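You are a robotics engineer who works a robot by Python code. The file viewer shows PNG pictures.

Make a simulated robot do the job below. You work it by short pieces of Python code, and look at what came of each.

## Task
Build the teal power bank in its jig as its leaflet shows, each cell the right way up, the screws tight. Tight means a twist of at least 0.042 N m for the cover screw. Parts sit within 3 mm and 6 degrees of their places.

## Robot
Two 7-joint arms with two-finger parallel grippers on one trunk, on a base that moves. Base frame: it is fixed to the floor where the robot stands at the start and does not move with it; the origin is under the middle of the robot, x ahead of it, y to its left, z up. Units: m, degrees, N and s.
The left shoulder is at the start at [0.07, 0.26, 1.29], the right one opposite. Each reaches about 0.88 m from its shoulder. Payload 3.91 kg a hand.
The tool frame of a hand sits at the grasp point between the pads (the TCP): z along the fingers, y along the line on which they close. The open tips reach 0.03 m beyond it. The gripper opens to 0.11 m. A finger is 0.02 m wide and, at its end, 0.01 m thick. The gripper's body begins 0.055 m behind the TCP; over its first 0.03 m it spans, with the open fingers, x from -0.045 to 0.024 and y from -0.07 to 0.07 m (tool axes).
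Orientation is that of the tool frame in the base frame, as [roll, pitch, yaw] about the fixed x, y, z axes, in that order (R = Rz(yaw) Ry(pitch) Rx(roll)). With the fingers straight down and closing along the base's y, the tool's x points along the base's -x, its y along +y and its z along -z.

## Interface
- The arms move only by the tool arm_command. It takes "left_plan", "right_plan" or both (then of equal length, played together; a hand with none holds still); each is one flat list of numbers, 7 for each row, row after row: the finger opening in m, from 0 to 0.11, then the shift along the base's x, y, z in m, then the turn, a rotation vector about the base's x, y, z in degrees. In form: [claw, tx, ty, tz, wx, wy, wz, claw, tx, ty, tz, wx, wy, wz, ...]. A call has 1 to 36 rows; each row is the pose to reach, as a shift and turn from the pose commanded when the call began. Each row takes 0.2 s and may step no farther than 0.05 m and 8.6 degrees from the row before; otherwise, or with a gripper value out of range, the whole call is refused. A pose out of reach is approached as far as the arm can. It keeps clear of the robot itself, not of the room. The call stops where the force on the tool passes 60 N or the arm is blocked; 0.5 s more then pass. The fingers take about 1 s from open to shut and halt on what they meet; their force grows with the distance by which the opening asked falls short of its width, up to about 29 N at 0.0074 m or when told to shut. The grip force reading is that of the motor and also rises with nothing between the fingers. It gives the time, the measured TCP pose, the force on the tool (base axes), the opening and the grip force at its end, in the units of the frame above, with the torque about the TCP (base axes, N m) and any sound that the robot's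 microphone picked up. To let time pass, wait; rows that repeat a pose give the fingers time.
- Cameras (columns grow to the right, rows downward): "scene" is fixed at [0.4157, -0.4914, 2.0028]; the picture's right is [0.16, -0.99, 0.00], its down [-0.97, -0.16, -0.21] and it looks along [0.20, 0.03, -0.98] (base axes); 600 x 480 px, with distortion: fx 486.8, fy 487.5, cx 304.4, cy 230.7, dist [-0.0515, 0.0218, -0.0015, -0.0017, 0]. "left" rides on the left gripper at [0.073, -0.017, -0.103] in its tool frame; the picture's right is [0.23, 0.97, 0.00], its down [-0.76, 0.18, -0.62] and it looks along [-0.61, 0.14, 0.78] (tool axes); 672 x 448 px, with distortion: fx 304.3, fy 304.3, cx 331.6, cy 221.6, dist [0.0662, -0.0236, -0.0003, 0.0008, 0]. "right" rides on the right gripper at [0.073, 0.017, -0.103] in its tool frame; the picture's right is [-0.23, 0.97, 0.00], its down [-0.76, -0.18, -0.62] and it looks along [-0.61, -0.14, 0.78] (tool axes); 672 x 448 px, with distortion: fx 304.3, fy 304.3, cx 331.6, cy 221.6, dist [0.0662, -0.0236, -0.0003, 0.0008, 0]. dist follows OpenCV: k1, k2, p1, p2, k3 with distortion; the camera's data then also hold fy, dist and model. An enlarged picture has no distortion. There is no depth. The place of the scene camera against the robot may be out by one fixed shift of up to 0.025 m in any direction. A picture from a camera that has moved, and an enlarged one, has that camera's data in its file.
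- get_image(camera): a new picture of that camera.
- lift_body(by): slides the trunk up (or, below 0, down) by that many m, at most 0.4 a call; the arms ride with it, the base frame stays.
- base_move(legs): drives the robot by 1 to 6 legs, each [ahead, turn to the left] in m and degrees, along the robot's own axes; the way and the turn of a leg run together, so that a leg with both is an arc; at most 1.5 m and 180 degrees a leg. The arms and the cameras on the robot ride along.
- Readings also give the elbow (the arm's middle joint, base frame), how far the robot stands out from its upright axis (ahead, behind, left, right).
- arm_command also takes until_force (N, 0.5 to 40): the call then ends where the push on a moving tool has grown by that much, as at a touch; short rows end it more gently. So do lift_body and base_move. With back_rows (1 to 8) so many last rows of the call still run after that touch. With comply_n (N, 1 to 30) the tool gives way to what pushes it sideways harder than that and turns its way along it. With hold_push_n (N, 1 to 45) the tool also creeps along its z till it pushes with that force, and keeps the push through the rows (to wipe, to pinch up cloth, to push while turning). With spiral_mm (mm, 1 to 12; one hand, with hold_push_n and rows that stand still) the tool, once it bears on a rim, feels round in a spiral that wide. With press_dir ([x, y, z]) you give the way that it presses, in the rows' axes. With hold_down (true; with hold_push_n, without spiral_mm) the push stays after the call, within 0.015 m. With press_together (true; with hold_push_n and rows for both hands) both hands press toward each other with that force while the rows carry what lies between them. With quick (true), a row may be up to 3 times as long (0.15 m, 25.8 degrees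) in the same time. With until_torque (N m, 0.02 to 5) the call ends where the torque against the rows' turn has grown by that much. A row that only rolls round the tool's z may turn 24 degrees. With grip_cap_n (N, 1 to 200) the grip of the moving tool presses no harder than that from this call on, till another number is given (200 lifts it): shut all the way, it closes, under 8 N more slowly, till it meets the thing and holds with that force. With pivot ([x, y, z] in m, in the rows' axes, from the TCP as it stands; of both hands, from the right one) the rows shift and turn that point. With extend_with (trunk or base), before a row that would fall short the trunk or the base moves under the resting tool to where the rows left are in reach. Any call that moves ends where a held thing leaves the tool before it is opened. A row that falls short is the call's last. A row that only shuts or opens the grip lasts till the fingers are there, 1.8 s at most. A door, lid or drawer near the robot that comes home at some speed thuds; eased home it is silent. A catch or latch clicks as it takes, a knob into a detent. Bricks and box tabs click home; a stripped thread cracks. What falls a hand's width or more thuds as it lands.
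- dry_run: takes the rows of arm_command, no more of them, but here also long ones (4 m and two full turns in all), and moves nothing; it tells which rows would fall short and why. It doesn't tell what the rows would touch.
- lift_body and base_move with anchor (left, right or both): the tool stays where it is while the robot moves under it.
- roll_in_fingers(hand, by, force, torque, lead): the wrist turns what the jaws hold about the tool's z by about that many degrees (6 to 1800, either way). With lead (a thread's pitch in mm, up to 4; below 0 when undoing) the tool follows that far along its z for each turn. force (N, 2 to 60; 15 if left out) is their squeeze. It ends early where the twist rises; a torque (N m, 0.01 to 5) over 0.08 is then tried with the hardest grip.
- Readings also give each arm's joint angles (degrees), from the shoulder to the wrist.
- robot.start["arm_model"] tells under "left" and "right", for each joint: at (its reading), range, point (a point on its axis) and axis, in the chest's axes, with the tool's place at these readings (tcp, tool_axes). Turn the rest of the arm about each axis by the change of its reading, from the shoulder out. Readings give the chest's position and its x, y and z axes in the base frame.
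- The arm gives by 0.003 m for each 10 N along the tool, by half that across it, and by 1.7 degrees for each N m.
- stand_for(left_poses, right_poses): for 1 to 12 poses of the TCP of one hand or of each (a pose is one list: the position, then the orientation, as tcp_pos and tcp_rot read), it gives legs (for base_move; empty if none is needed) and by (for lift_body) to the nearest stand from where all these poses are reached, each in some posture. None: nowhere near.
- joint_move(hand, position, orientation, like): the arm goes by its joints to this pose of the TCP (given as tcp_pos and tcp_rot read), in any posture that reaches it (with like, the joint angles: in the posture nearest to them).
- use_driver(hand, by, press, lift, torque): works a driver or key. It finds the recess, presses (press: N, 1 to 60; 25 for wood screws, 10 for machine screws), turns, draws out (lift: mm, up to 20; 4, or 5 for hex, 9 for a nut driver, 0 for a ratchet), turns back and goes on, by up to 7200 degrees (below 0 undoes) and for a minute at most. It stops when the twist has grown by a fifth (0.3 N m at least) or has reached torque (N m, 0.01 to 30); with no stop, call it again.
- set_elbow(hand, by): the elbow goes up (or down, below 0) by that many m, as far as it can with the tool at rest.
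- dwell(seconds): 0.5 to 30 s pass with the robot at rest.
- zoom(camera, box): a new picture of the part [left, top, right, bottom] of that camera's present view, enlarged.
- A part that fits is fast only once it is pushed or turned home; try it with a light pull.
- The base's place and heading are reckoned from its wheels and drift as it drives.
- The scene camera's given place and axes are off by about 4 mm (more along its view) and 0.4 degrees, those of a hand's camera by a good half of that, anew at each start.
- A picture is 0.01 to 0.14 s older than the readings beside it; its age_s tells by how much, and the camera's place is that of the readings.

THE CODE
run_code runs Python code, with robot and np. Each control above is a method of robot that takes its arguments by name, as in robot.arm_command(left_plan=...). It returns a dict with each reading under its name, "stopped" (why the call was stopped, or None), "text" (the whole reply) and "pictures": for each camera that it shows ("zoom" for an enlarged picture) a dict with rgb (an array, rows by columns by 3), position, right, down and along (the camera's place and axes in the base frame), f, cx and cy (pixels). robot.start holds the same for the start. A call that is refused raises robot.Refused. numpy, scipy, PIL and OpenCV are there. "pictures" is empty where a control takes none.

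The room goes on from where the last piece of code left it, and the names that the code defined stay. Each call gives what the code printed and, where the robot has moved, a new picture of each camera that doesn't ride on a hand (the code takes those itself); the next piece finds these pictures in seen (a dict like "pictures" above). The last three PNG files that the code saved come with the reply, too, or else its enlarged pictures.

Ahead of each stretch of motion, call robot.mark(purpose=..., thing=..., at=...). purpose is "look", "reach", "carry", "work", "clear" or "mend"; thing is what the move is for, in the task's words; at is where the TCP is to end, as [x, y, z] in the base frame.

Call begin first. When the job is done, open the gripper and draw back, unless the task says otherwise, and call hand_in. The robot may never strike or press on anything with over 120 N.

Request:
begin()

```text
The code runs in /workdir/runs/start0.
time: 0.0
left_tcp_pos: [0.3838, -0.045, 1.1419]
left_tcp_rot: [180.0, -0.1, -179.9]
left_ft_force: [0.1, 0.6, 0.9]
left_moment: [-0.02, 0.0, 0.02]
left_width: 0.11
left_grip_force: 0.1
left_joint angles: [120.3, -6.1, -100.3, 108.8, -67.0, 24.1, -153.0]
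left_elbow: [0.3959, 0.1916, 1.475]
right_tcp_pos: [0.3524, -0.4732, 1.1116]
right_tcp_rot: [180.0, -0.1, 179.9]
right_ft_force: [0.8, -0.1, -0.4]
right_moment: [-0.01, 0.0, -0.01]
right_width: 0.1099
right_grip_force: 0.0
right_joint angles: [-17.1, 121.7, 8.0, 129.5, -61.6, 15.9, 140.6]
right_elbow: [0.1577, -0.5786, 1.4752]
trunk travel left (down, up): [-0.8, 0.14]
robot x, y, heading: [-0.002, -0.0011, -0.3]
stands out: [0.473, 0.284, 0.323, 0.664]
chest position: [0.0001, -0.0008, 1.2896]
chest axes: [[1.0, 0.0, -0.0001], [0.0, 1.0, 0.0003], [0.0001, -0.0003, 1.0]]
at 0 s; pictures: scene
```

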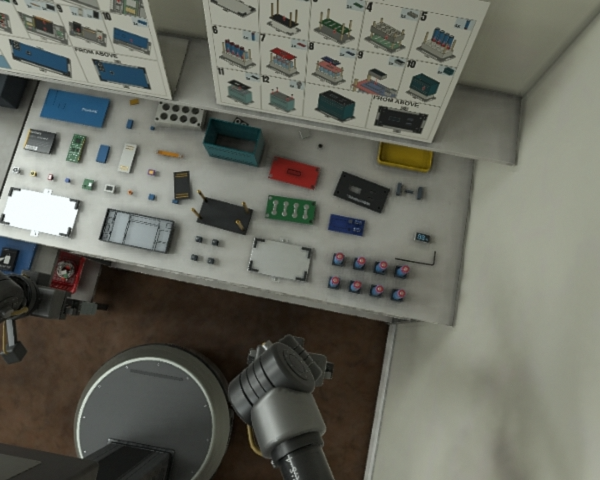

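```python
from PIL import Image
import cv2, json
print(robot.start.keys())
print(robot.start['text'])
def save(p,name):
    Image.fromarray(p['rgb']).save(name)
for i,b in enumerate([[200,0,500,150],[170,90,470,320]]):
    r=robot.zoom(camera='scene',box=b)
    p=r['pictures']['zoom']; print(r['text'],p['rgb'].shape,{k:v for k,v in p.items() if k!='rgb'})
    save(p,f'z{i}.png')
print(robot.start['arm_model'])
```

```text
dict_keys(['stopped', 'text', 'time', 'left_tcp_pos', 'left_tcp_rot', 'left_ft_force', 'left_moment', 'left_width', 'left_grip_force', 'left_joint angles', 'left_elbow', 'right_tcp_pos', 'right_tcp_rot', 'right_ft_force', 'right_moment', 'right_width', 'right_grip_force', 'right_joint angles', 'right_elbow', 'trunk travel left (down, up)', 'robot x, y, heading', 'stands out', 'chest position', 'chest axes', 'pictures', 'arm_model'])
time: 0.0
left_tcp_pos: [0.3838, -0.045, 1.1419]
left_tcp_rot: [180.0, -0.1, -179.9]
left_ft_force: [0.1, 0.6, 0.9]
left_moment: [-0.02, 0.0, 0.02]
left_width: 0.11
left_grip_force: 0.1
left_joint angles: [120.3, -6.1, -100.3, 108.8, -67.0, 24.1, -153.0]
left_elbow: [0.3959, 0.1916, 1.475]
right_tcp_pos: [0.3524, -0.4732, 1.1116]
right_tcp_rot: [180.0, -0.1, 179.9]
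right_ft_force: [0.8, -0.1, -0.4]
right_moment: [-0.01, 0.0, -0.01]
right_width: 0.1099
right_grip_force: 0.0
right_joint angles: [-17.1, 121.7, 8.0, 129.5, -61.6, 15.9, 140.6]
right_elbow: [0.1577, -0.5786, 1.4752]
trunk travel left (down, up): [-0.8, 0.14]
robot x, y, heading: [-0.002, -0.0011, -0.3]
stands out: [0.473, 0.284, 0.323, 0.664]
chest position: [0.0001, -0.0008, 1.2896]
chest axes: [[1.0, 0.0, -0.0001], [0.0, 1.0, 0.0003], [0.0001, -0.0003, 1.0]]
1.97 times; it has an f, cx and cy of its own (479, 600, 3) {'position': array([ 0.4157, -0.4914,  2.0028]), 'right': array([ 0.1606, -0.987 ,  0.    ]), 'down': array([-0.9659, -0.1571, -0.206 ]), 'along': array([ 0.2033,  0.0331, -0.9786]), 'f': 958.6, 'cx': 207.3, 'cy': 511.1, 'age_s': 0.116}
1.98 times; it has an f, cx and cy of its own (479, 600, 3) {'position': array([ 0.4157, -0.4914,  2.0028]), 'right': array([ 0.1606, -0.987 ,  0.    ]), 'down': array([-0.9659, -0.1571, -0.206 ]), 'along': array([ 0.2033,  0.0331, -0.9786]), 'f': 965.5, 'cx': 267.8, 'cy': 290.5, 'age_s': 0.116}
{'left': {'at': [120.26, -6.05, -100.26, 108.78, -67.01, 24.09, -152.96], 'range': [[-66.0, 170.0], [-23.0, 147.0], [-147.0, 147.0], [2.0, 144.0], [-84.0, 84.0], [-115.0, 115.0], [-172.0, 172.0]], 'point': [[0.0698, 0.1881, 0.0], [0.0698, 0.2605, 0.0], [0.1673, 0.2485, 0.0569], [0.3948, 0.1903, 0.1833], [0.3559, -0.0297, 0.1133], [0.3841, -0.0441, 0.0425], [0.3841, -0.0441, -0.0125]], 'axis': [[0.0, -1.0, 0.0003], [-0.5041, 0.0002, 0.8637], [-0.8589, 0.1053, -0.5013], [0.5122, 0.177, -0.8404], [-0.8132, 0.4148, -0.4083], [0.4544, 0.8908, -0.0001], [0.0, 0.0001, 1.0]], 'slides': [False, False, False, False, False, False, False], 'tcp': [0.3841, -0.0441, -0.1475], 'tool_axes': [[-1.0, -0.0002, 0.0], [-0.0002, 1.0, -0.0001], [0.0, -0.0001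, -1.0]]}, 'right': {'at': [-17.12, 121.73, 7.99, 129.47, -61.6, 15.93, 140.63], 'range': [[-66.0, 170.0], [-23.0, 147.0], [-147.0, 147.0], [2.0, 144.0], [-84.0, 84.0], [-115.0, 115.0], [-172.0, 172.0]], 'point': [[0.0698, -0.1875, 0.0001], [0.0698, -0.2598, 0.0001], [0.0874, -0.3564, 0.0572], [0.1588, -0.5794, 0.1849], [0.3348, -0.4597, 0.0872], [0.3513, -0.4732, 0.0127], [0.3513, -0.4733, -0.0423]], 'axis': [[0.0, -1.0, 0.0003], [-0.9557, 0.0001, 0.2943], [0.1548, -0.8504, 0.5028], [0.115, 0.521, 0.8458], [0.7432, -0.61, 0.2747], [0.6345, 0.773, -0.0001], [0.0001, -0.0003, -1.0]], 'slides': [False, False, False, False, False, False, False], 'tcp': [0.3513, -0.4733, -0.1773], 'tool_axes': [[-1.0, 0.0003, -0.0001], [0.0003, 1.0, -0.0003], [0.0001, -0.0003, -1.0]]}}
at 0 s; pictures: z0.png, z1.png
```

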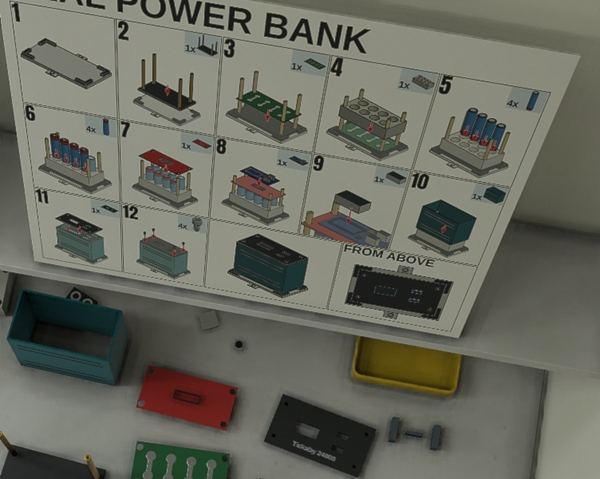

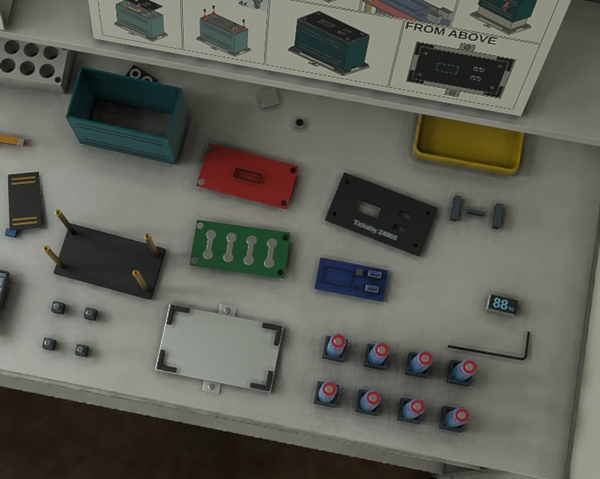

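```python
def Z(box,name=None,cam='scene',scale=2):
    r=robot.zoom(camera=cam,box=box)
    p=r['pictures']['zoom']
    if name:
        im=Image.fromarray(p['rgb']); im=im.resize((int(im.width*scale),int(im.height*scale)),Image.LANCZOS); im.save(name)
    return p
Z([205,0,305,80],'a.png');Z([295,0,395,80],'b.png');Z([385,0,485,80],'c.png')
```

```text
at 0 s; pictures: a.png, b.png, c.png
```

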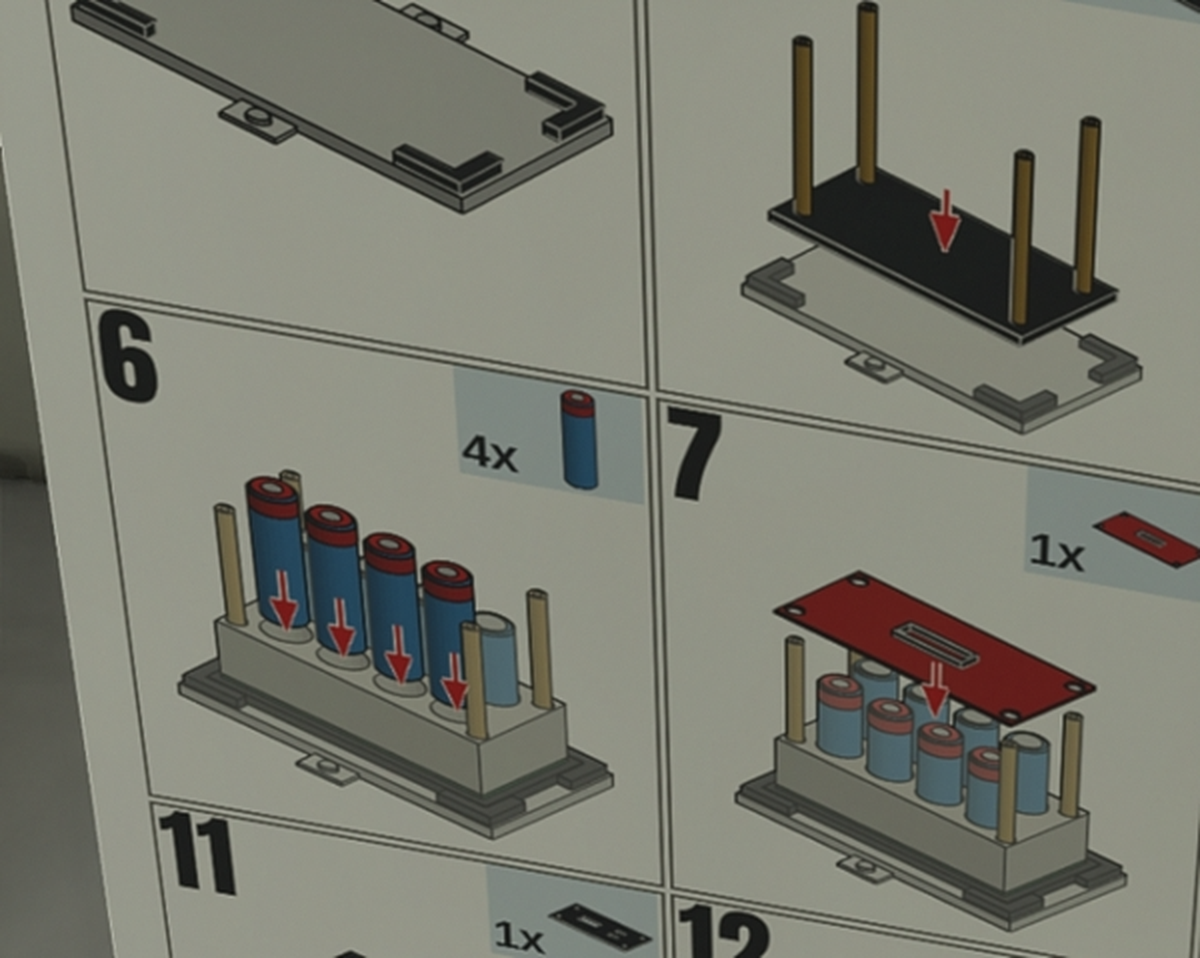

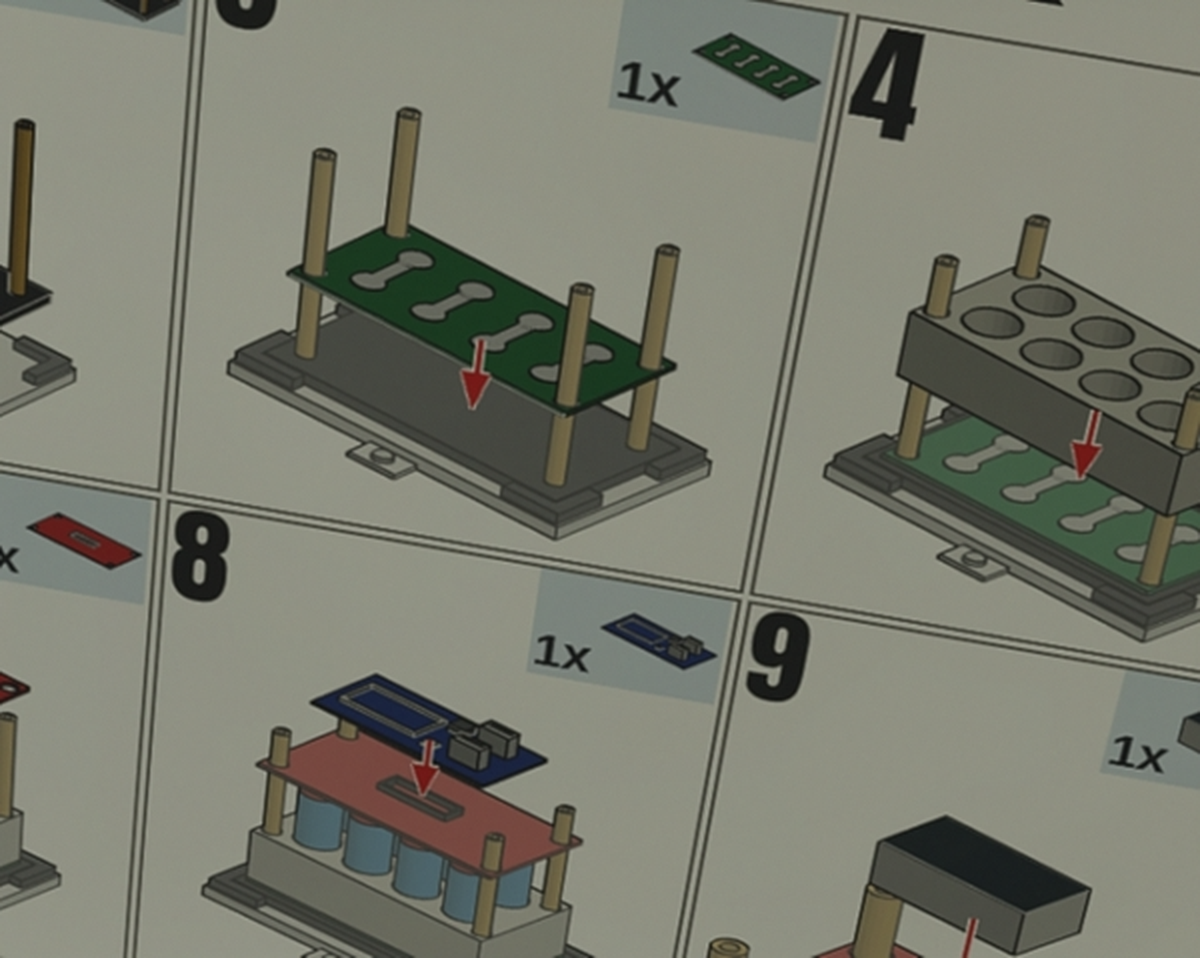

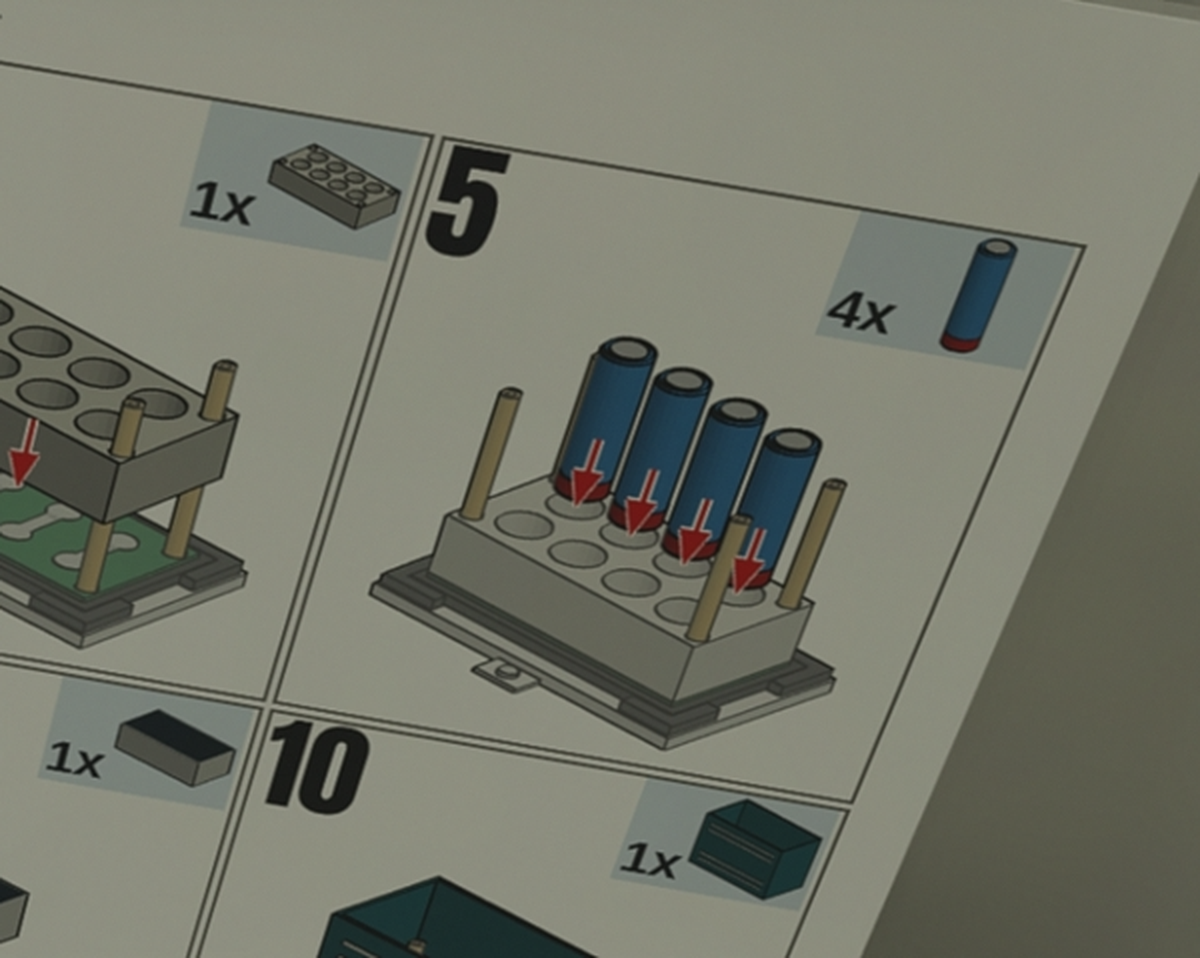

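```python
Z([210,45,310,125],'a.png');Z([290,50,390,130],'b.png');Z([360,65,460,145],'c.png')
```

```text
at 0 s; pictures: a.png, b.png, c.png
```

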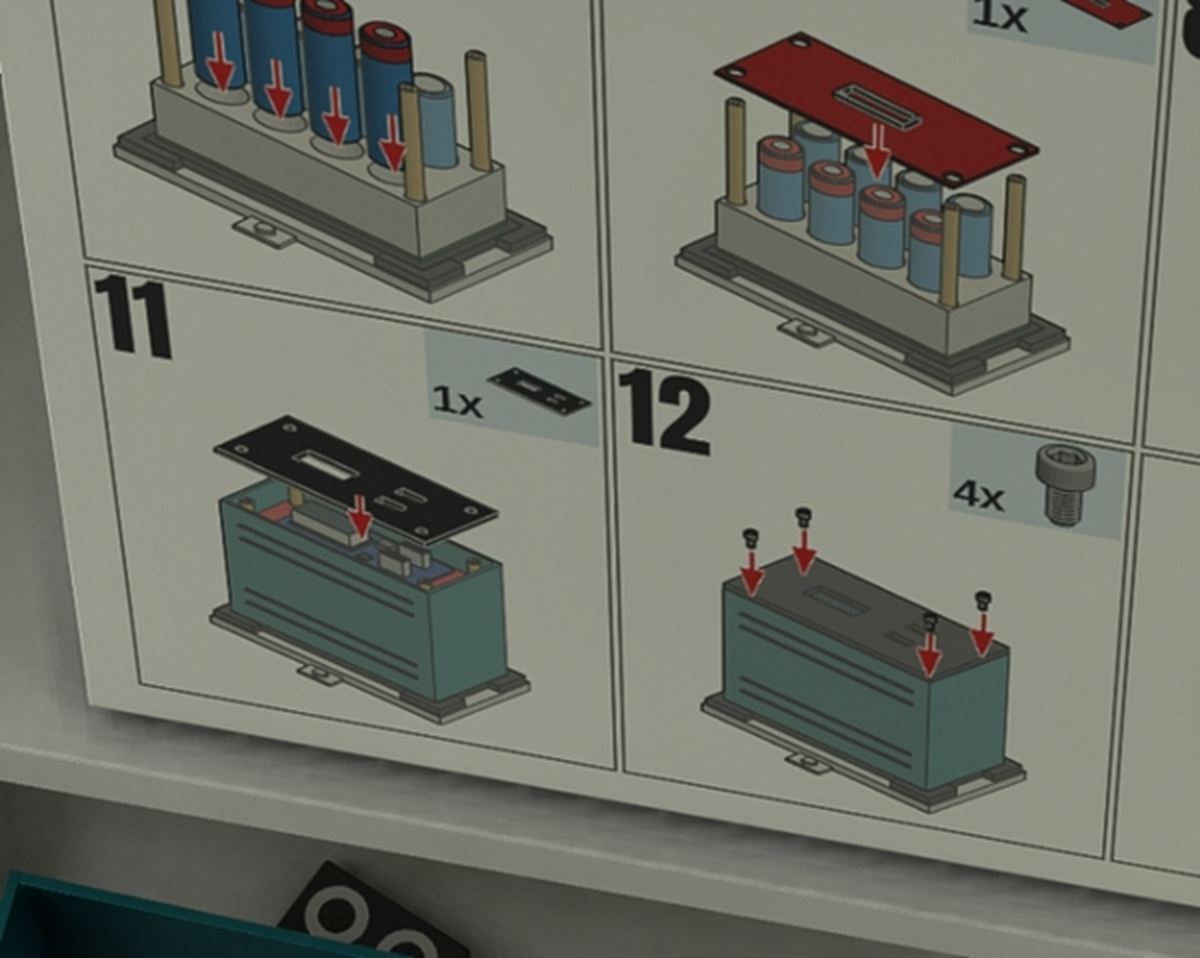

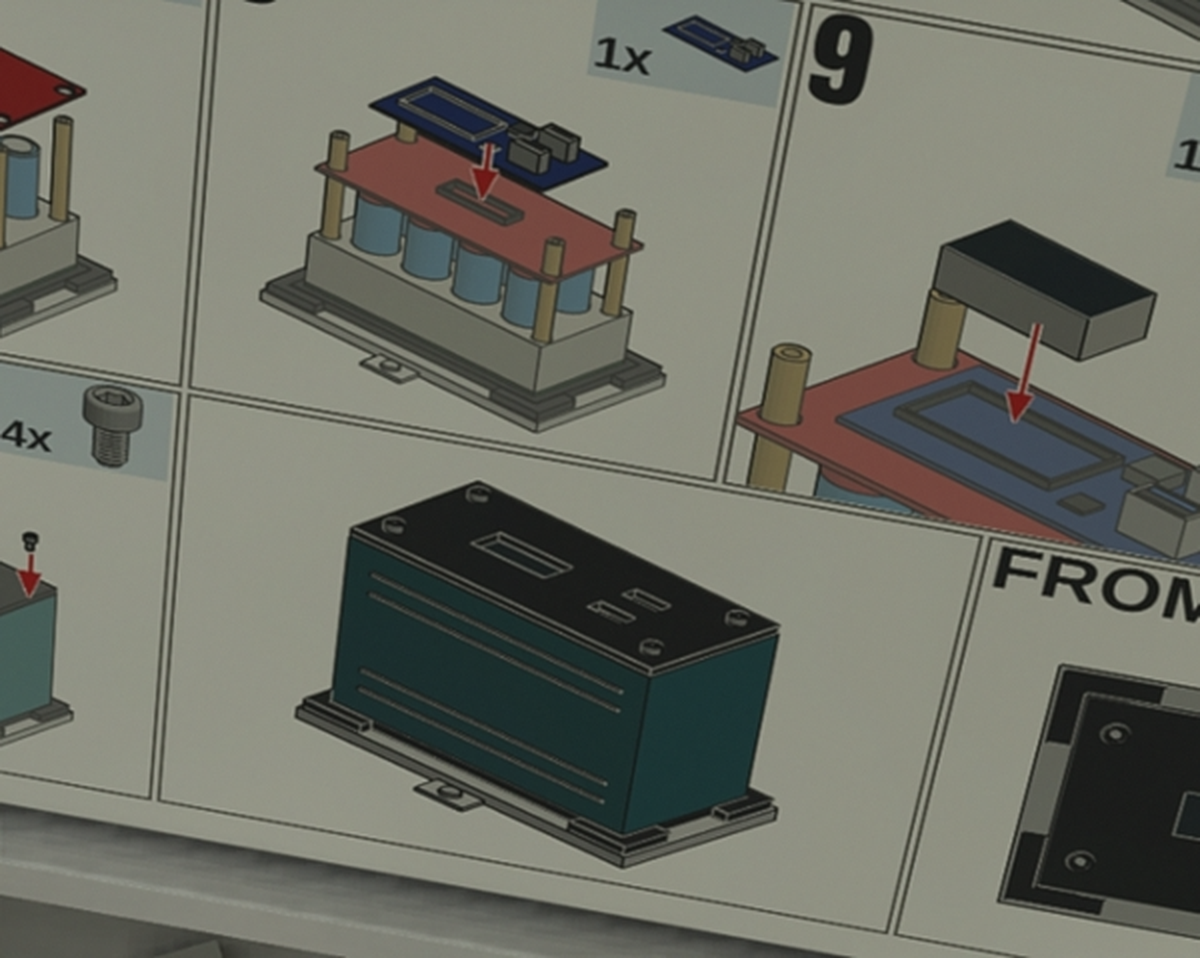

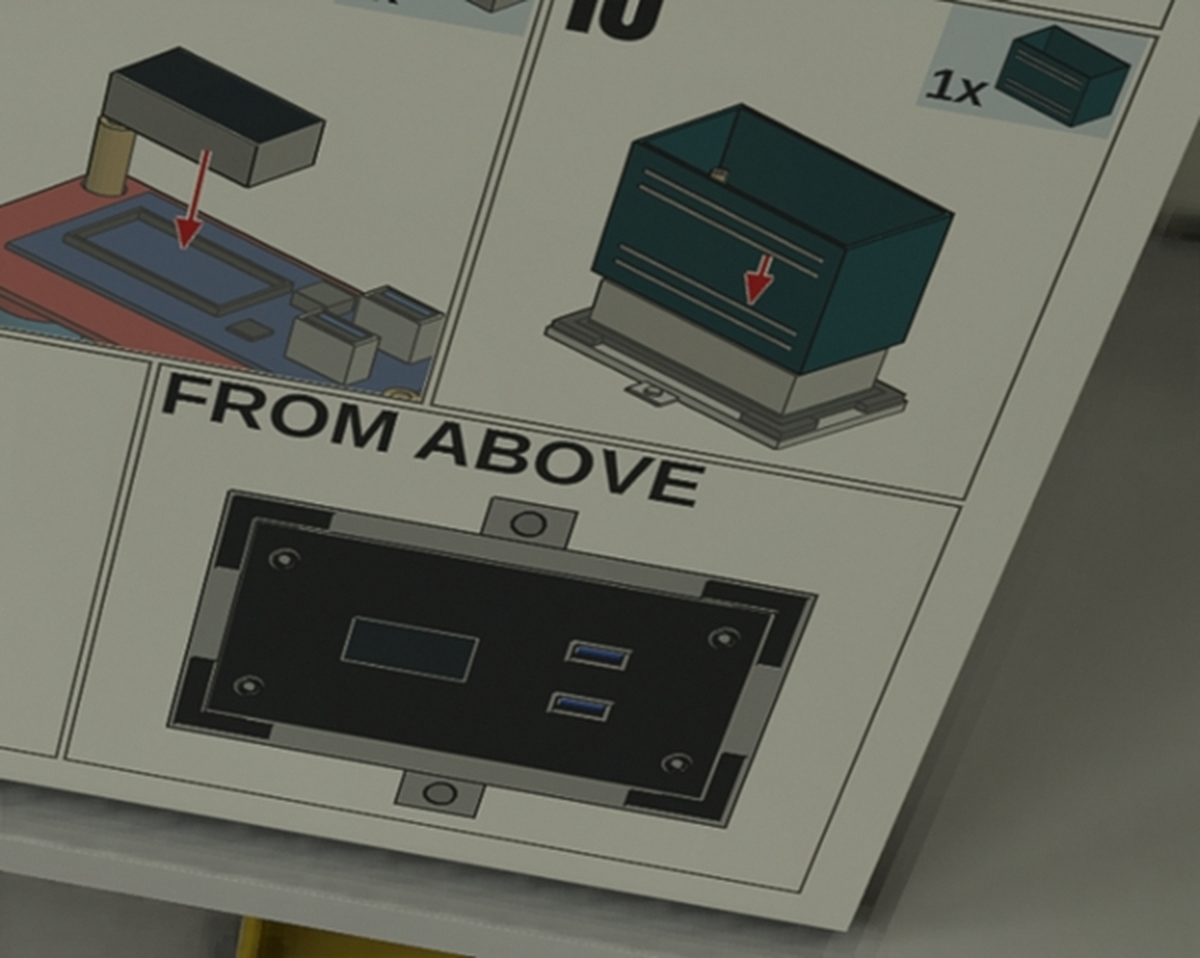

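```python
Z([145,90,275,194],'a.png');Z([165,170,275,278],'b.png');Z([240,190,350,300],'c.png')
```

```text
at 0 s; pictures: a.png, b.png, c.png
```

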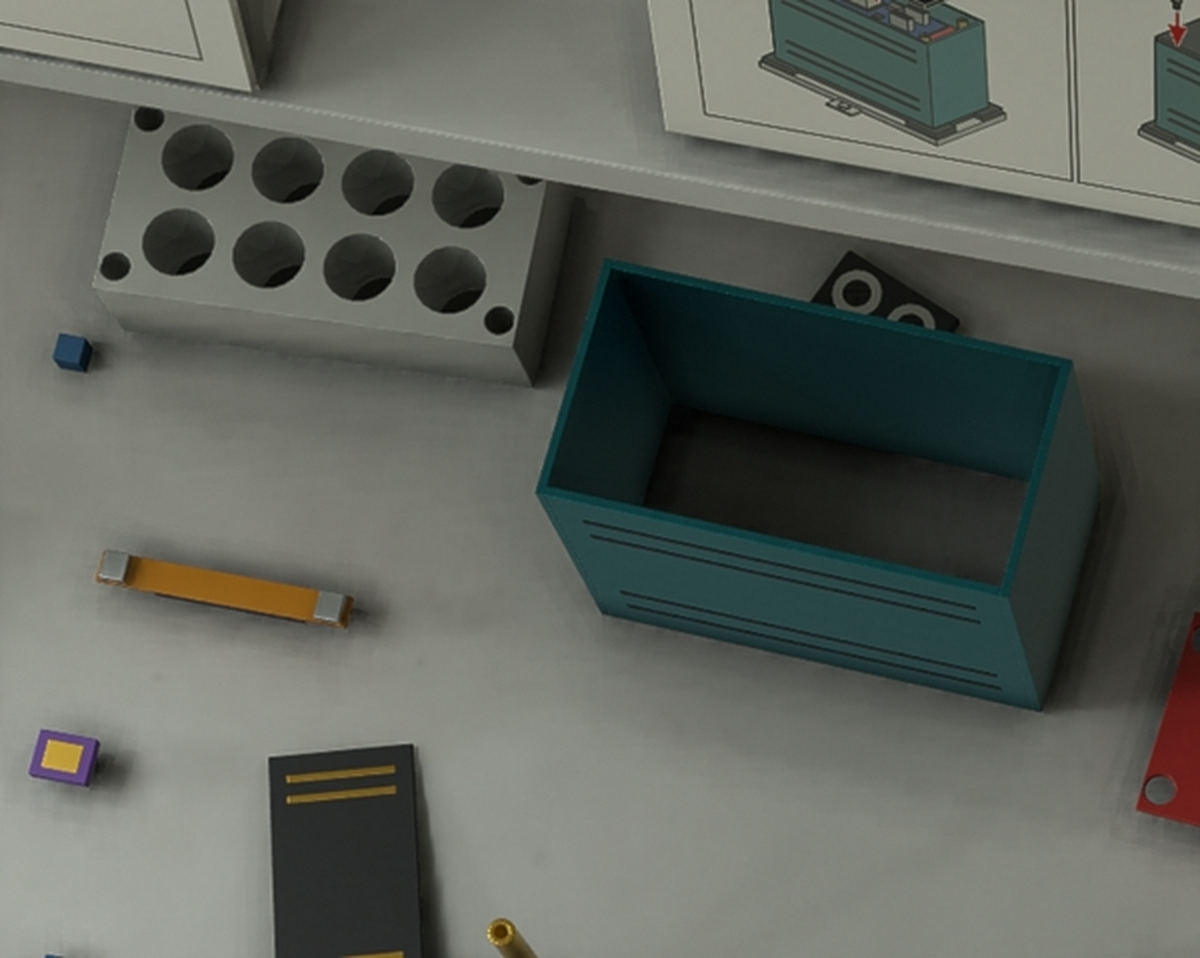

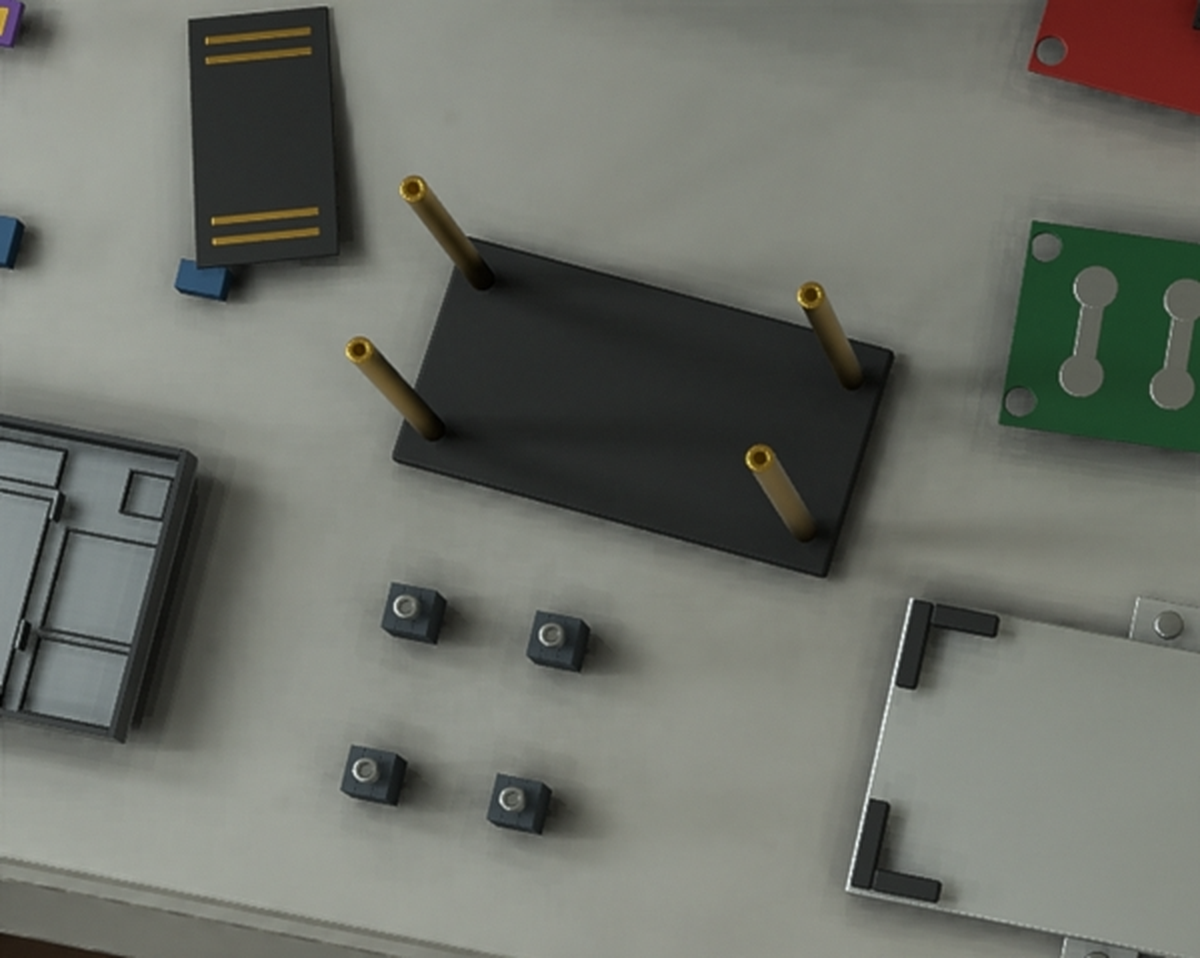

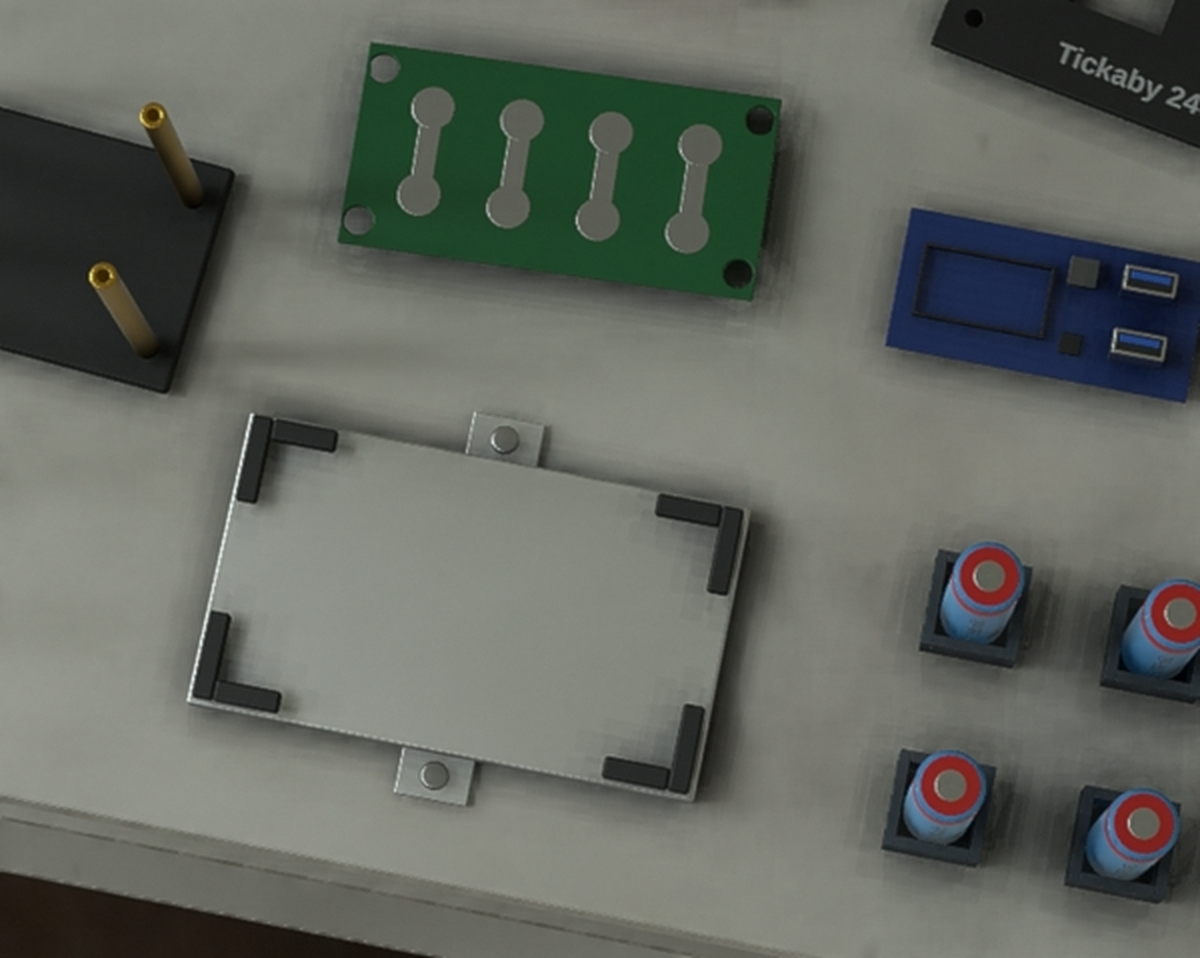

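```python
Z([260,120,380,216],'a.png');Z([350,150,450,250],'b.png');Z([320,220,440,316],'c.png')
```

```text
at 0 s; pictures: a.png, b.png, c.png
```

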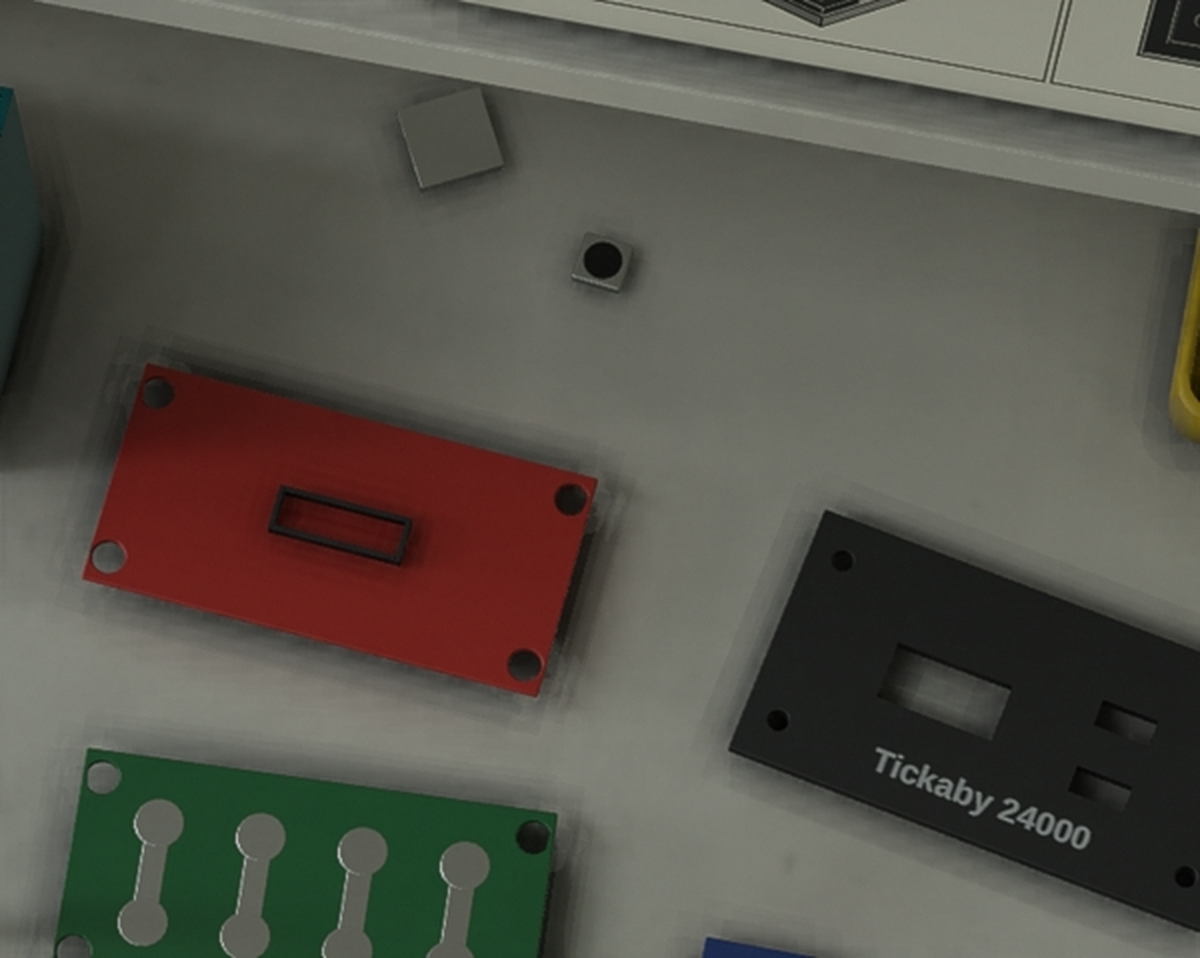

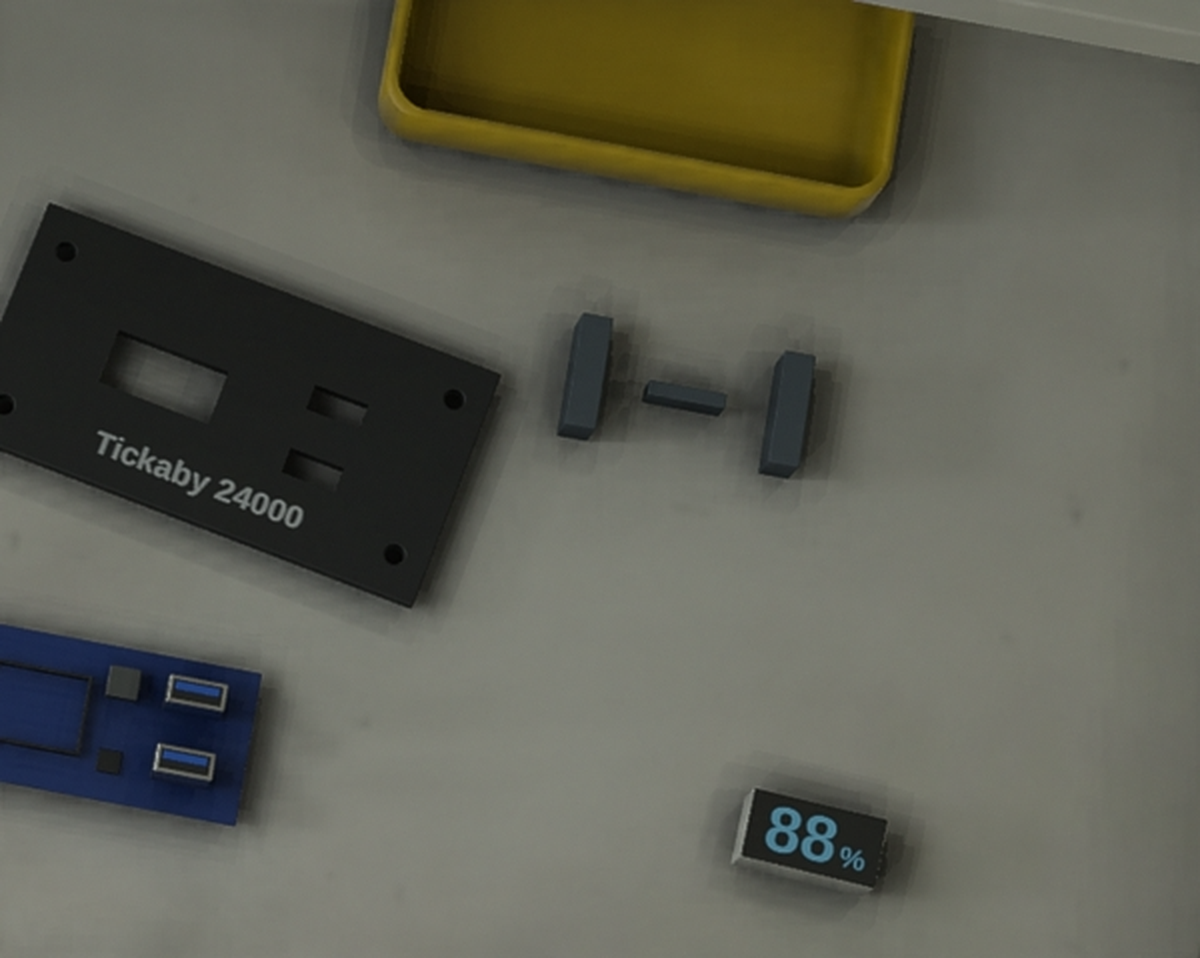

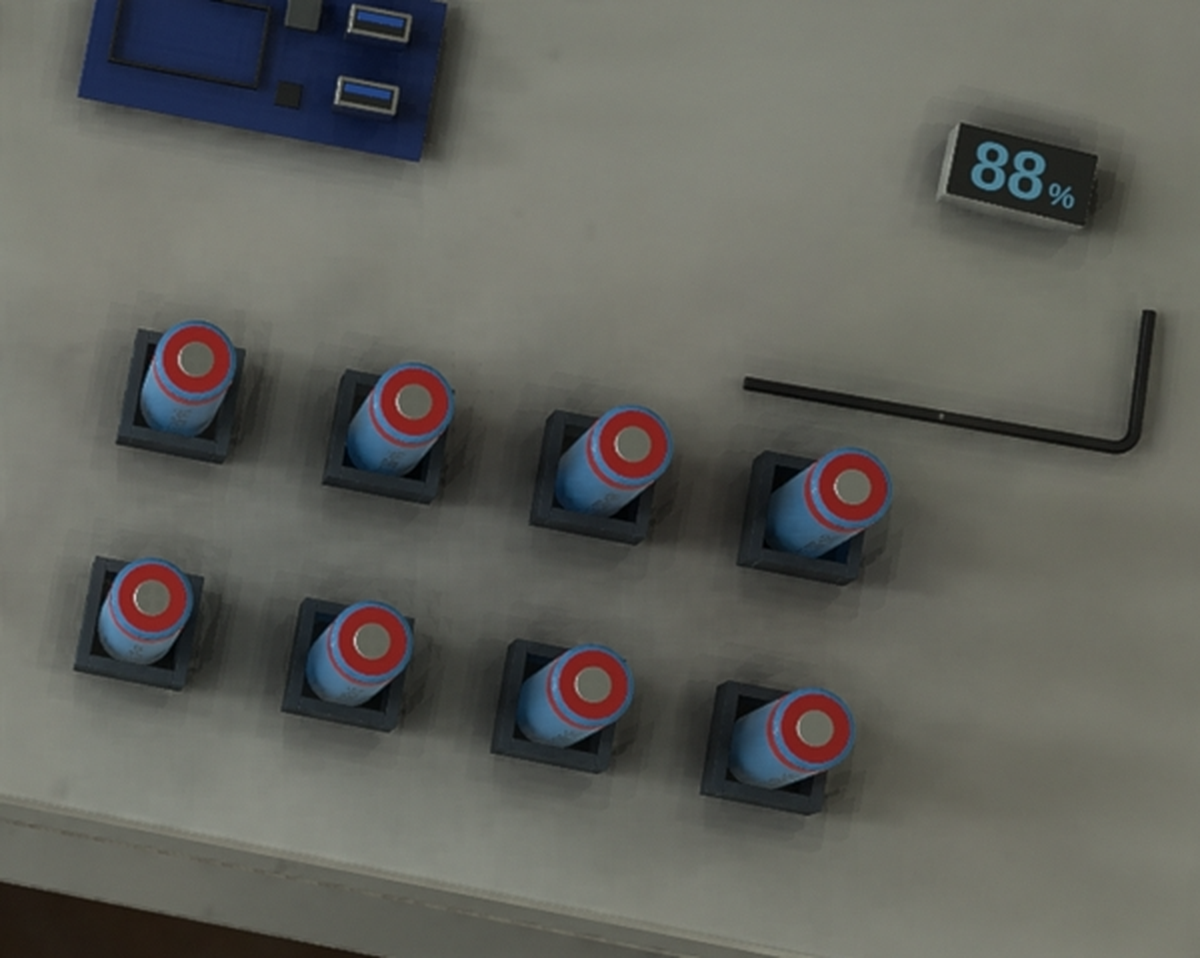

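```python
for c in ['left','right']:
    r=robot.get_image(camera=c); p=r['pictures'][c]; print(r['text'],{k:v for k,v in p.items() if k!='rgb'})
    Image.fromarray(p['rgb']).resize((1344,896),Image.LANCZOS).save(c+'.png')
    globals()['P0'+c]=p
S0=robot.get_image(camera='scene')['pictures']['scene']
print({k:v for k,v in S0.items() if k!='rgb'})
Image.fromarray(S0['rgb']).resize((1200,960),Image.LANCZOS).save('scene.png')
```

```text
taken {'position': array([ 0.3097, -0.0623,  1.2451]), 'right': array([-2.263e-01,  9.741e-01, -3.000e-04]), 'down': array([0.7625, 0.1774, 0.6222]), 'along': array([ 0.6062,  0.1407, -0.7828]), 'f': 304.3, 'cx': 331.6, 'cy': 221.6, 'fy': 304.3, 'dist': array([ 0.0662, -0.0236, -0.0003,  0.0008,  0.    ]), 'model': 'radial', 'age_s': 0.097}
taken {'position': array([ 0.2771, -0.4569,  1.2148]), 'right': array([2.273e-01, 9.738e-01, 8.000e-04]), 'down': array([ 0.761 , -0.1781,  0.6238]), 'along': array([ 0.6077, -0.1412, -0.7816]), 'f': 304.3, 'cx': 331.6, 'cy': 221.6, 'fy': 304.3, 'dist': array([ 0.0662, -0.0236, -0.0003,  0.0008,  0.    ]), 'model': 'radial', 'age_s': 0.104}
{'position': array([ 0.4157, -0.4914,  2.0028]), 'right': array([ 0.1606, -0.987 ,  0.    ]), 'down': array([-0.9659, -0.1571, -0.206 ]), 'along': array([ 0.2033,  0.0331, -0.9786]), 'f': 486.8, 'cx': 304.4, 'cy': 230.7, 'fy': 487.5, 'dist': array([-0.0515,  0.0218, -0.0015, -0.0017,  0.    ]), 'model': 'radial', 'age_s': 0.116}
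at 0 s; pictures: left.png, right.png, scene.png
```

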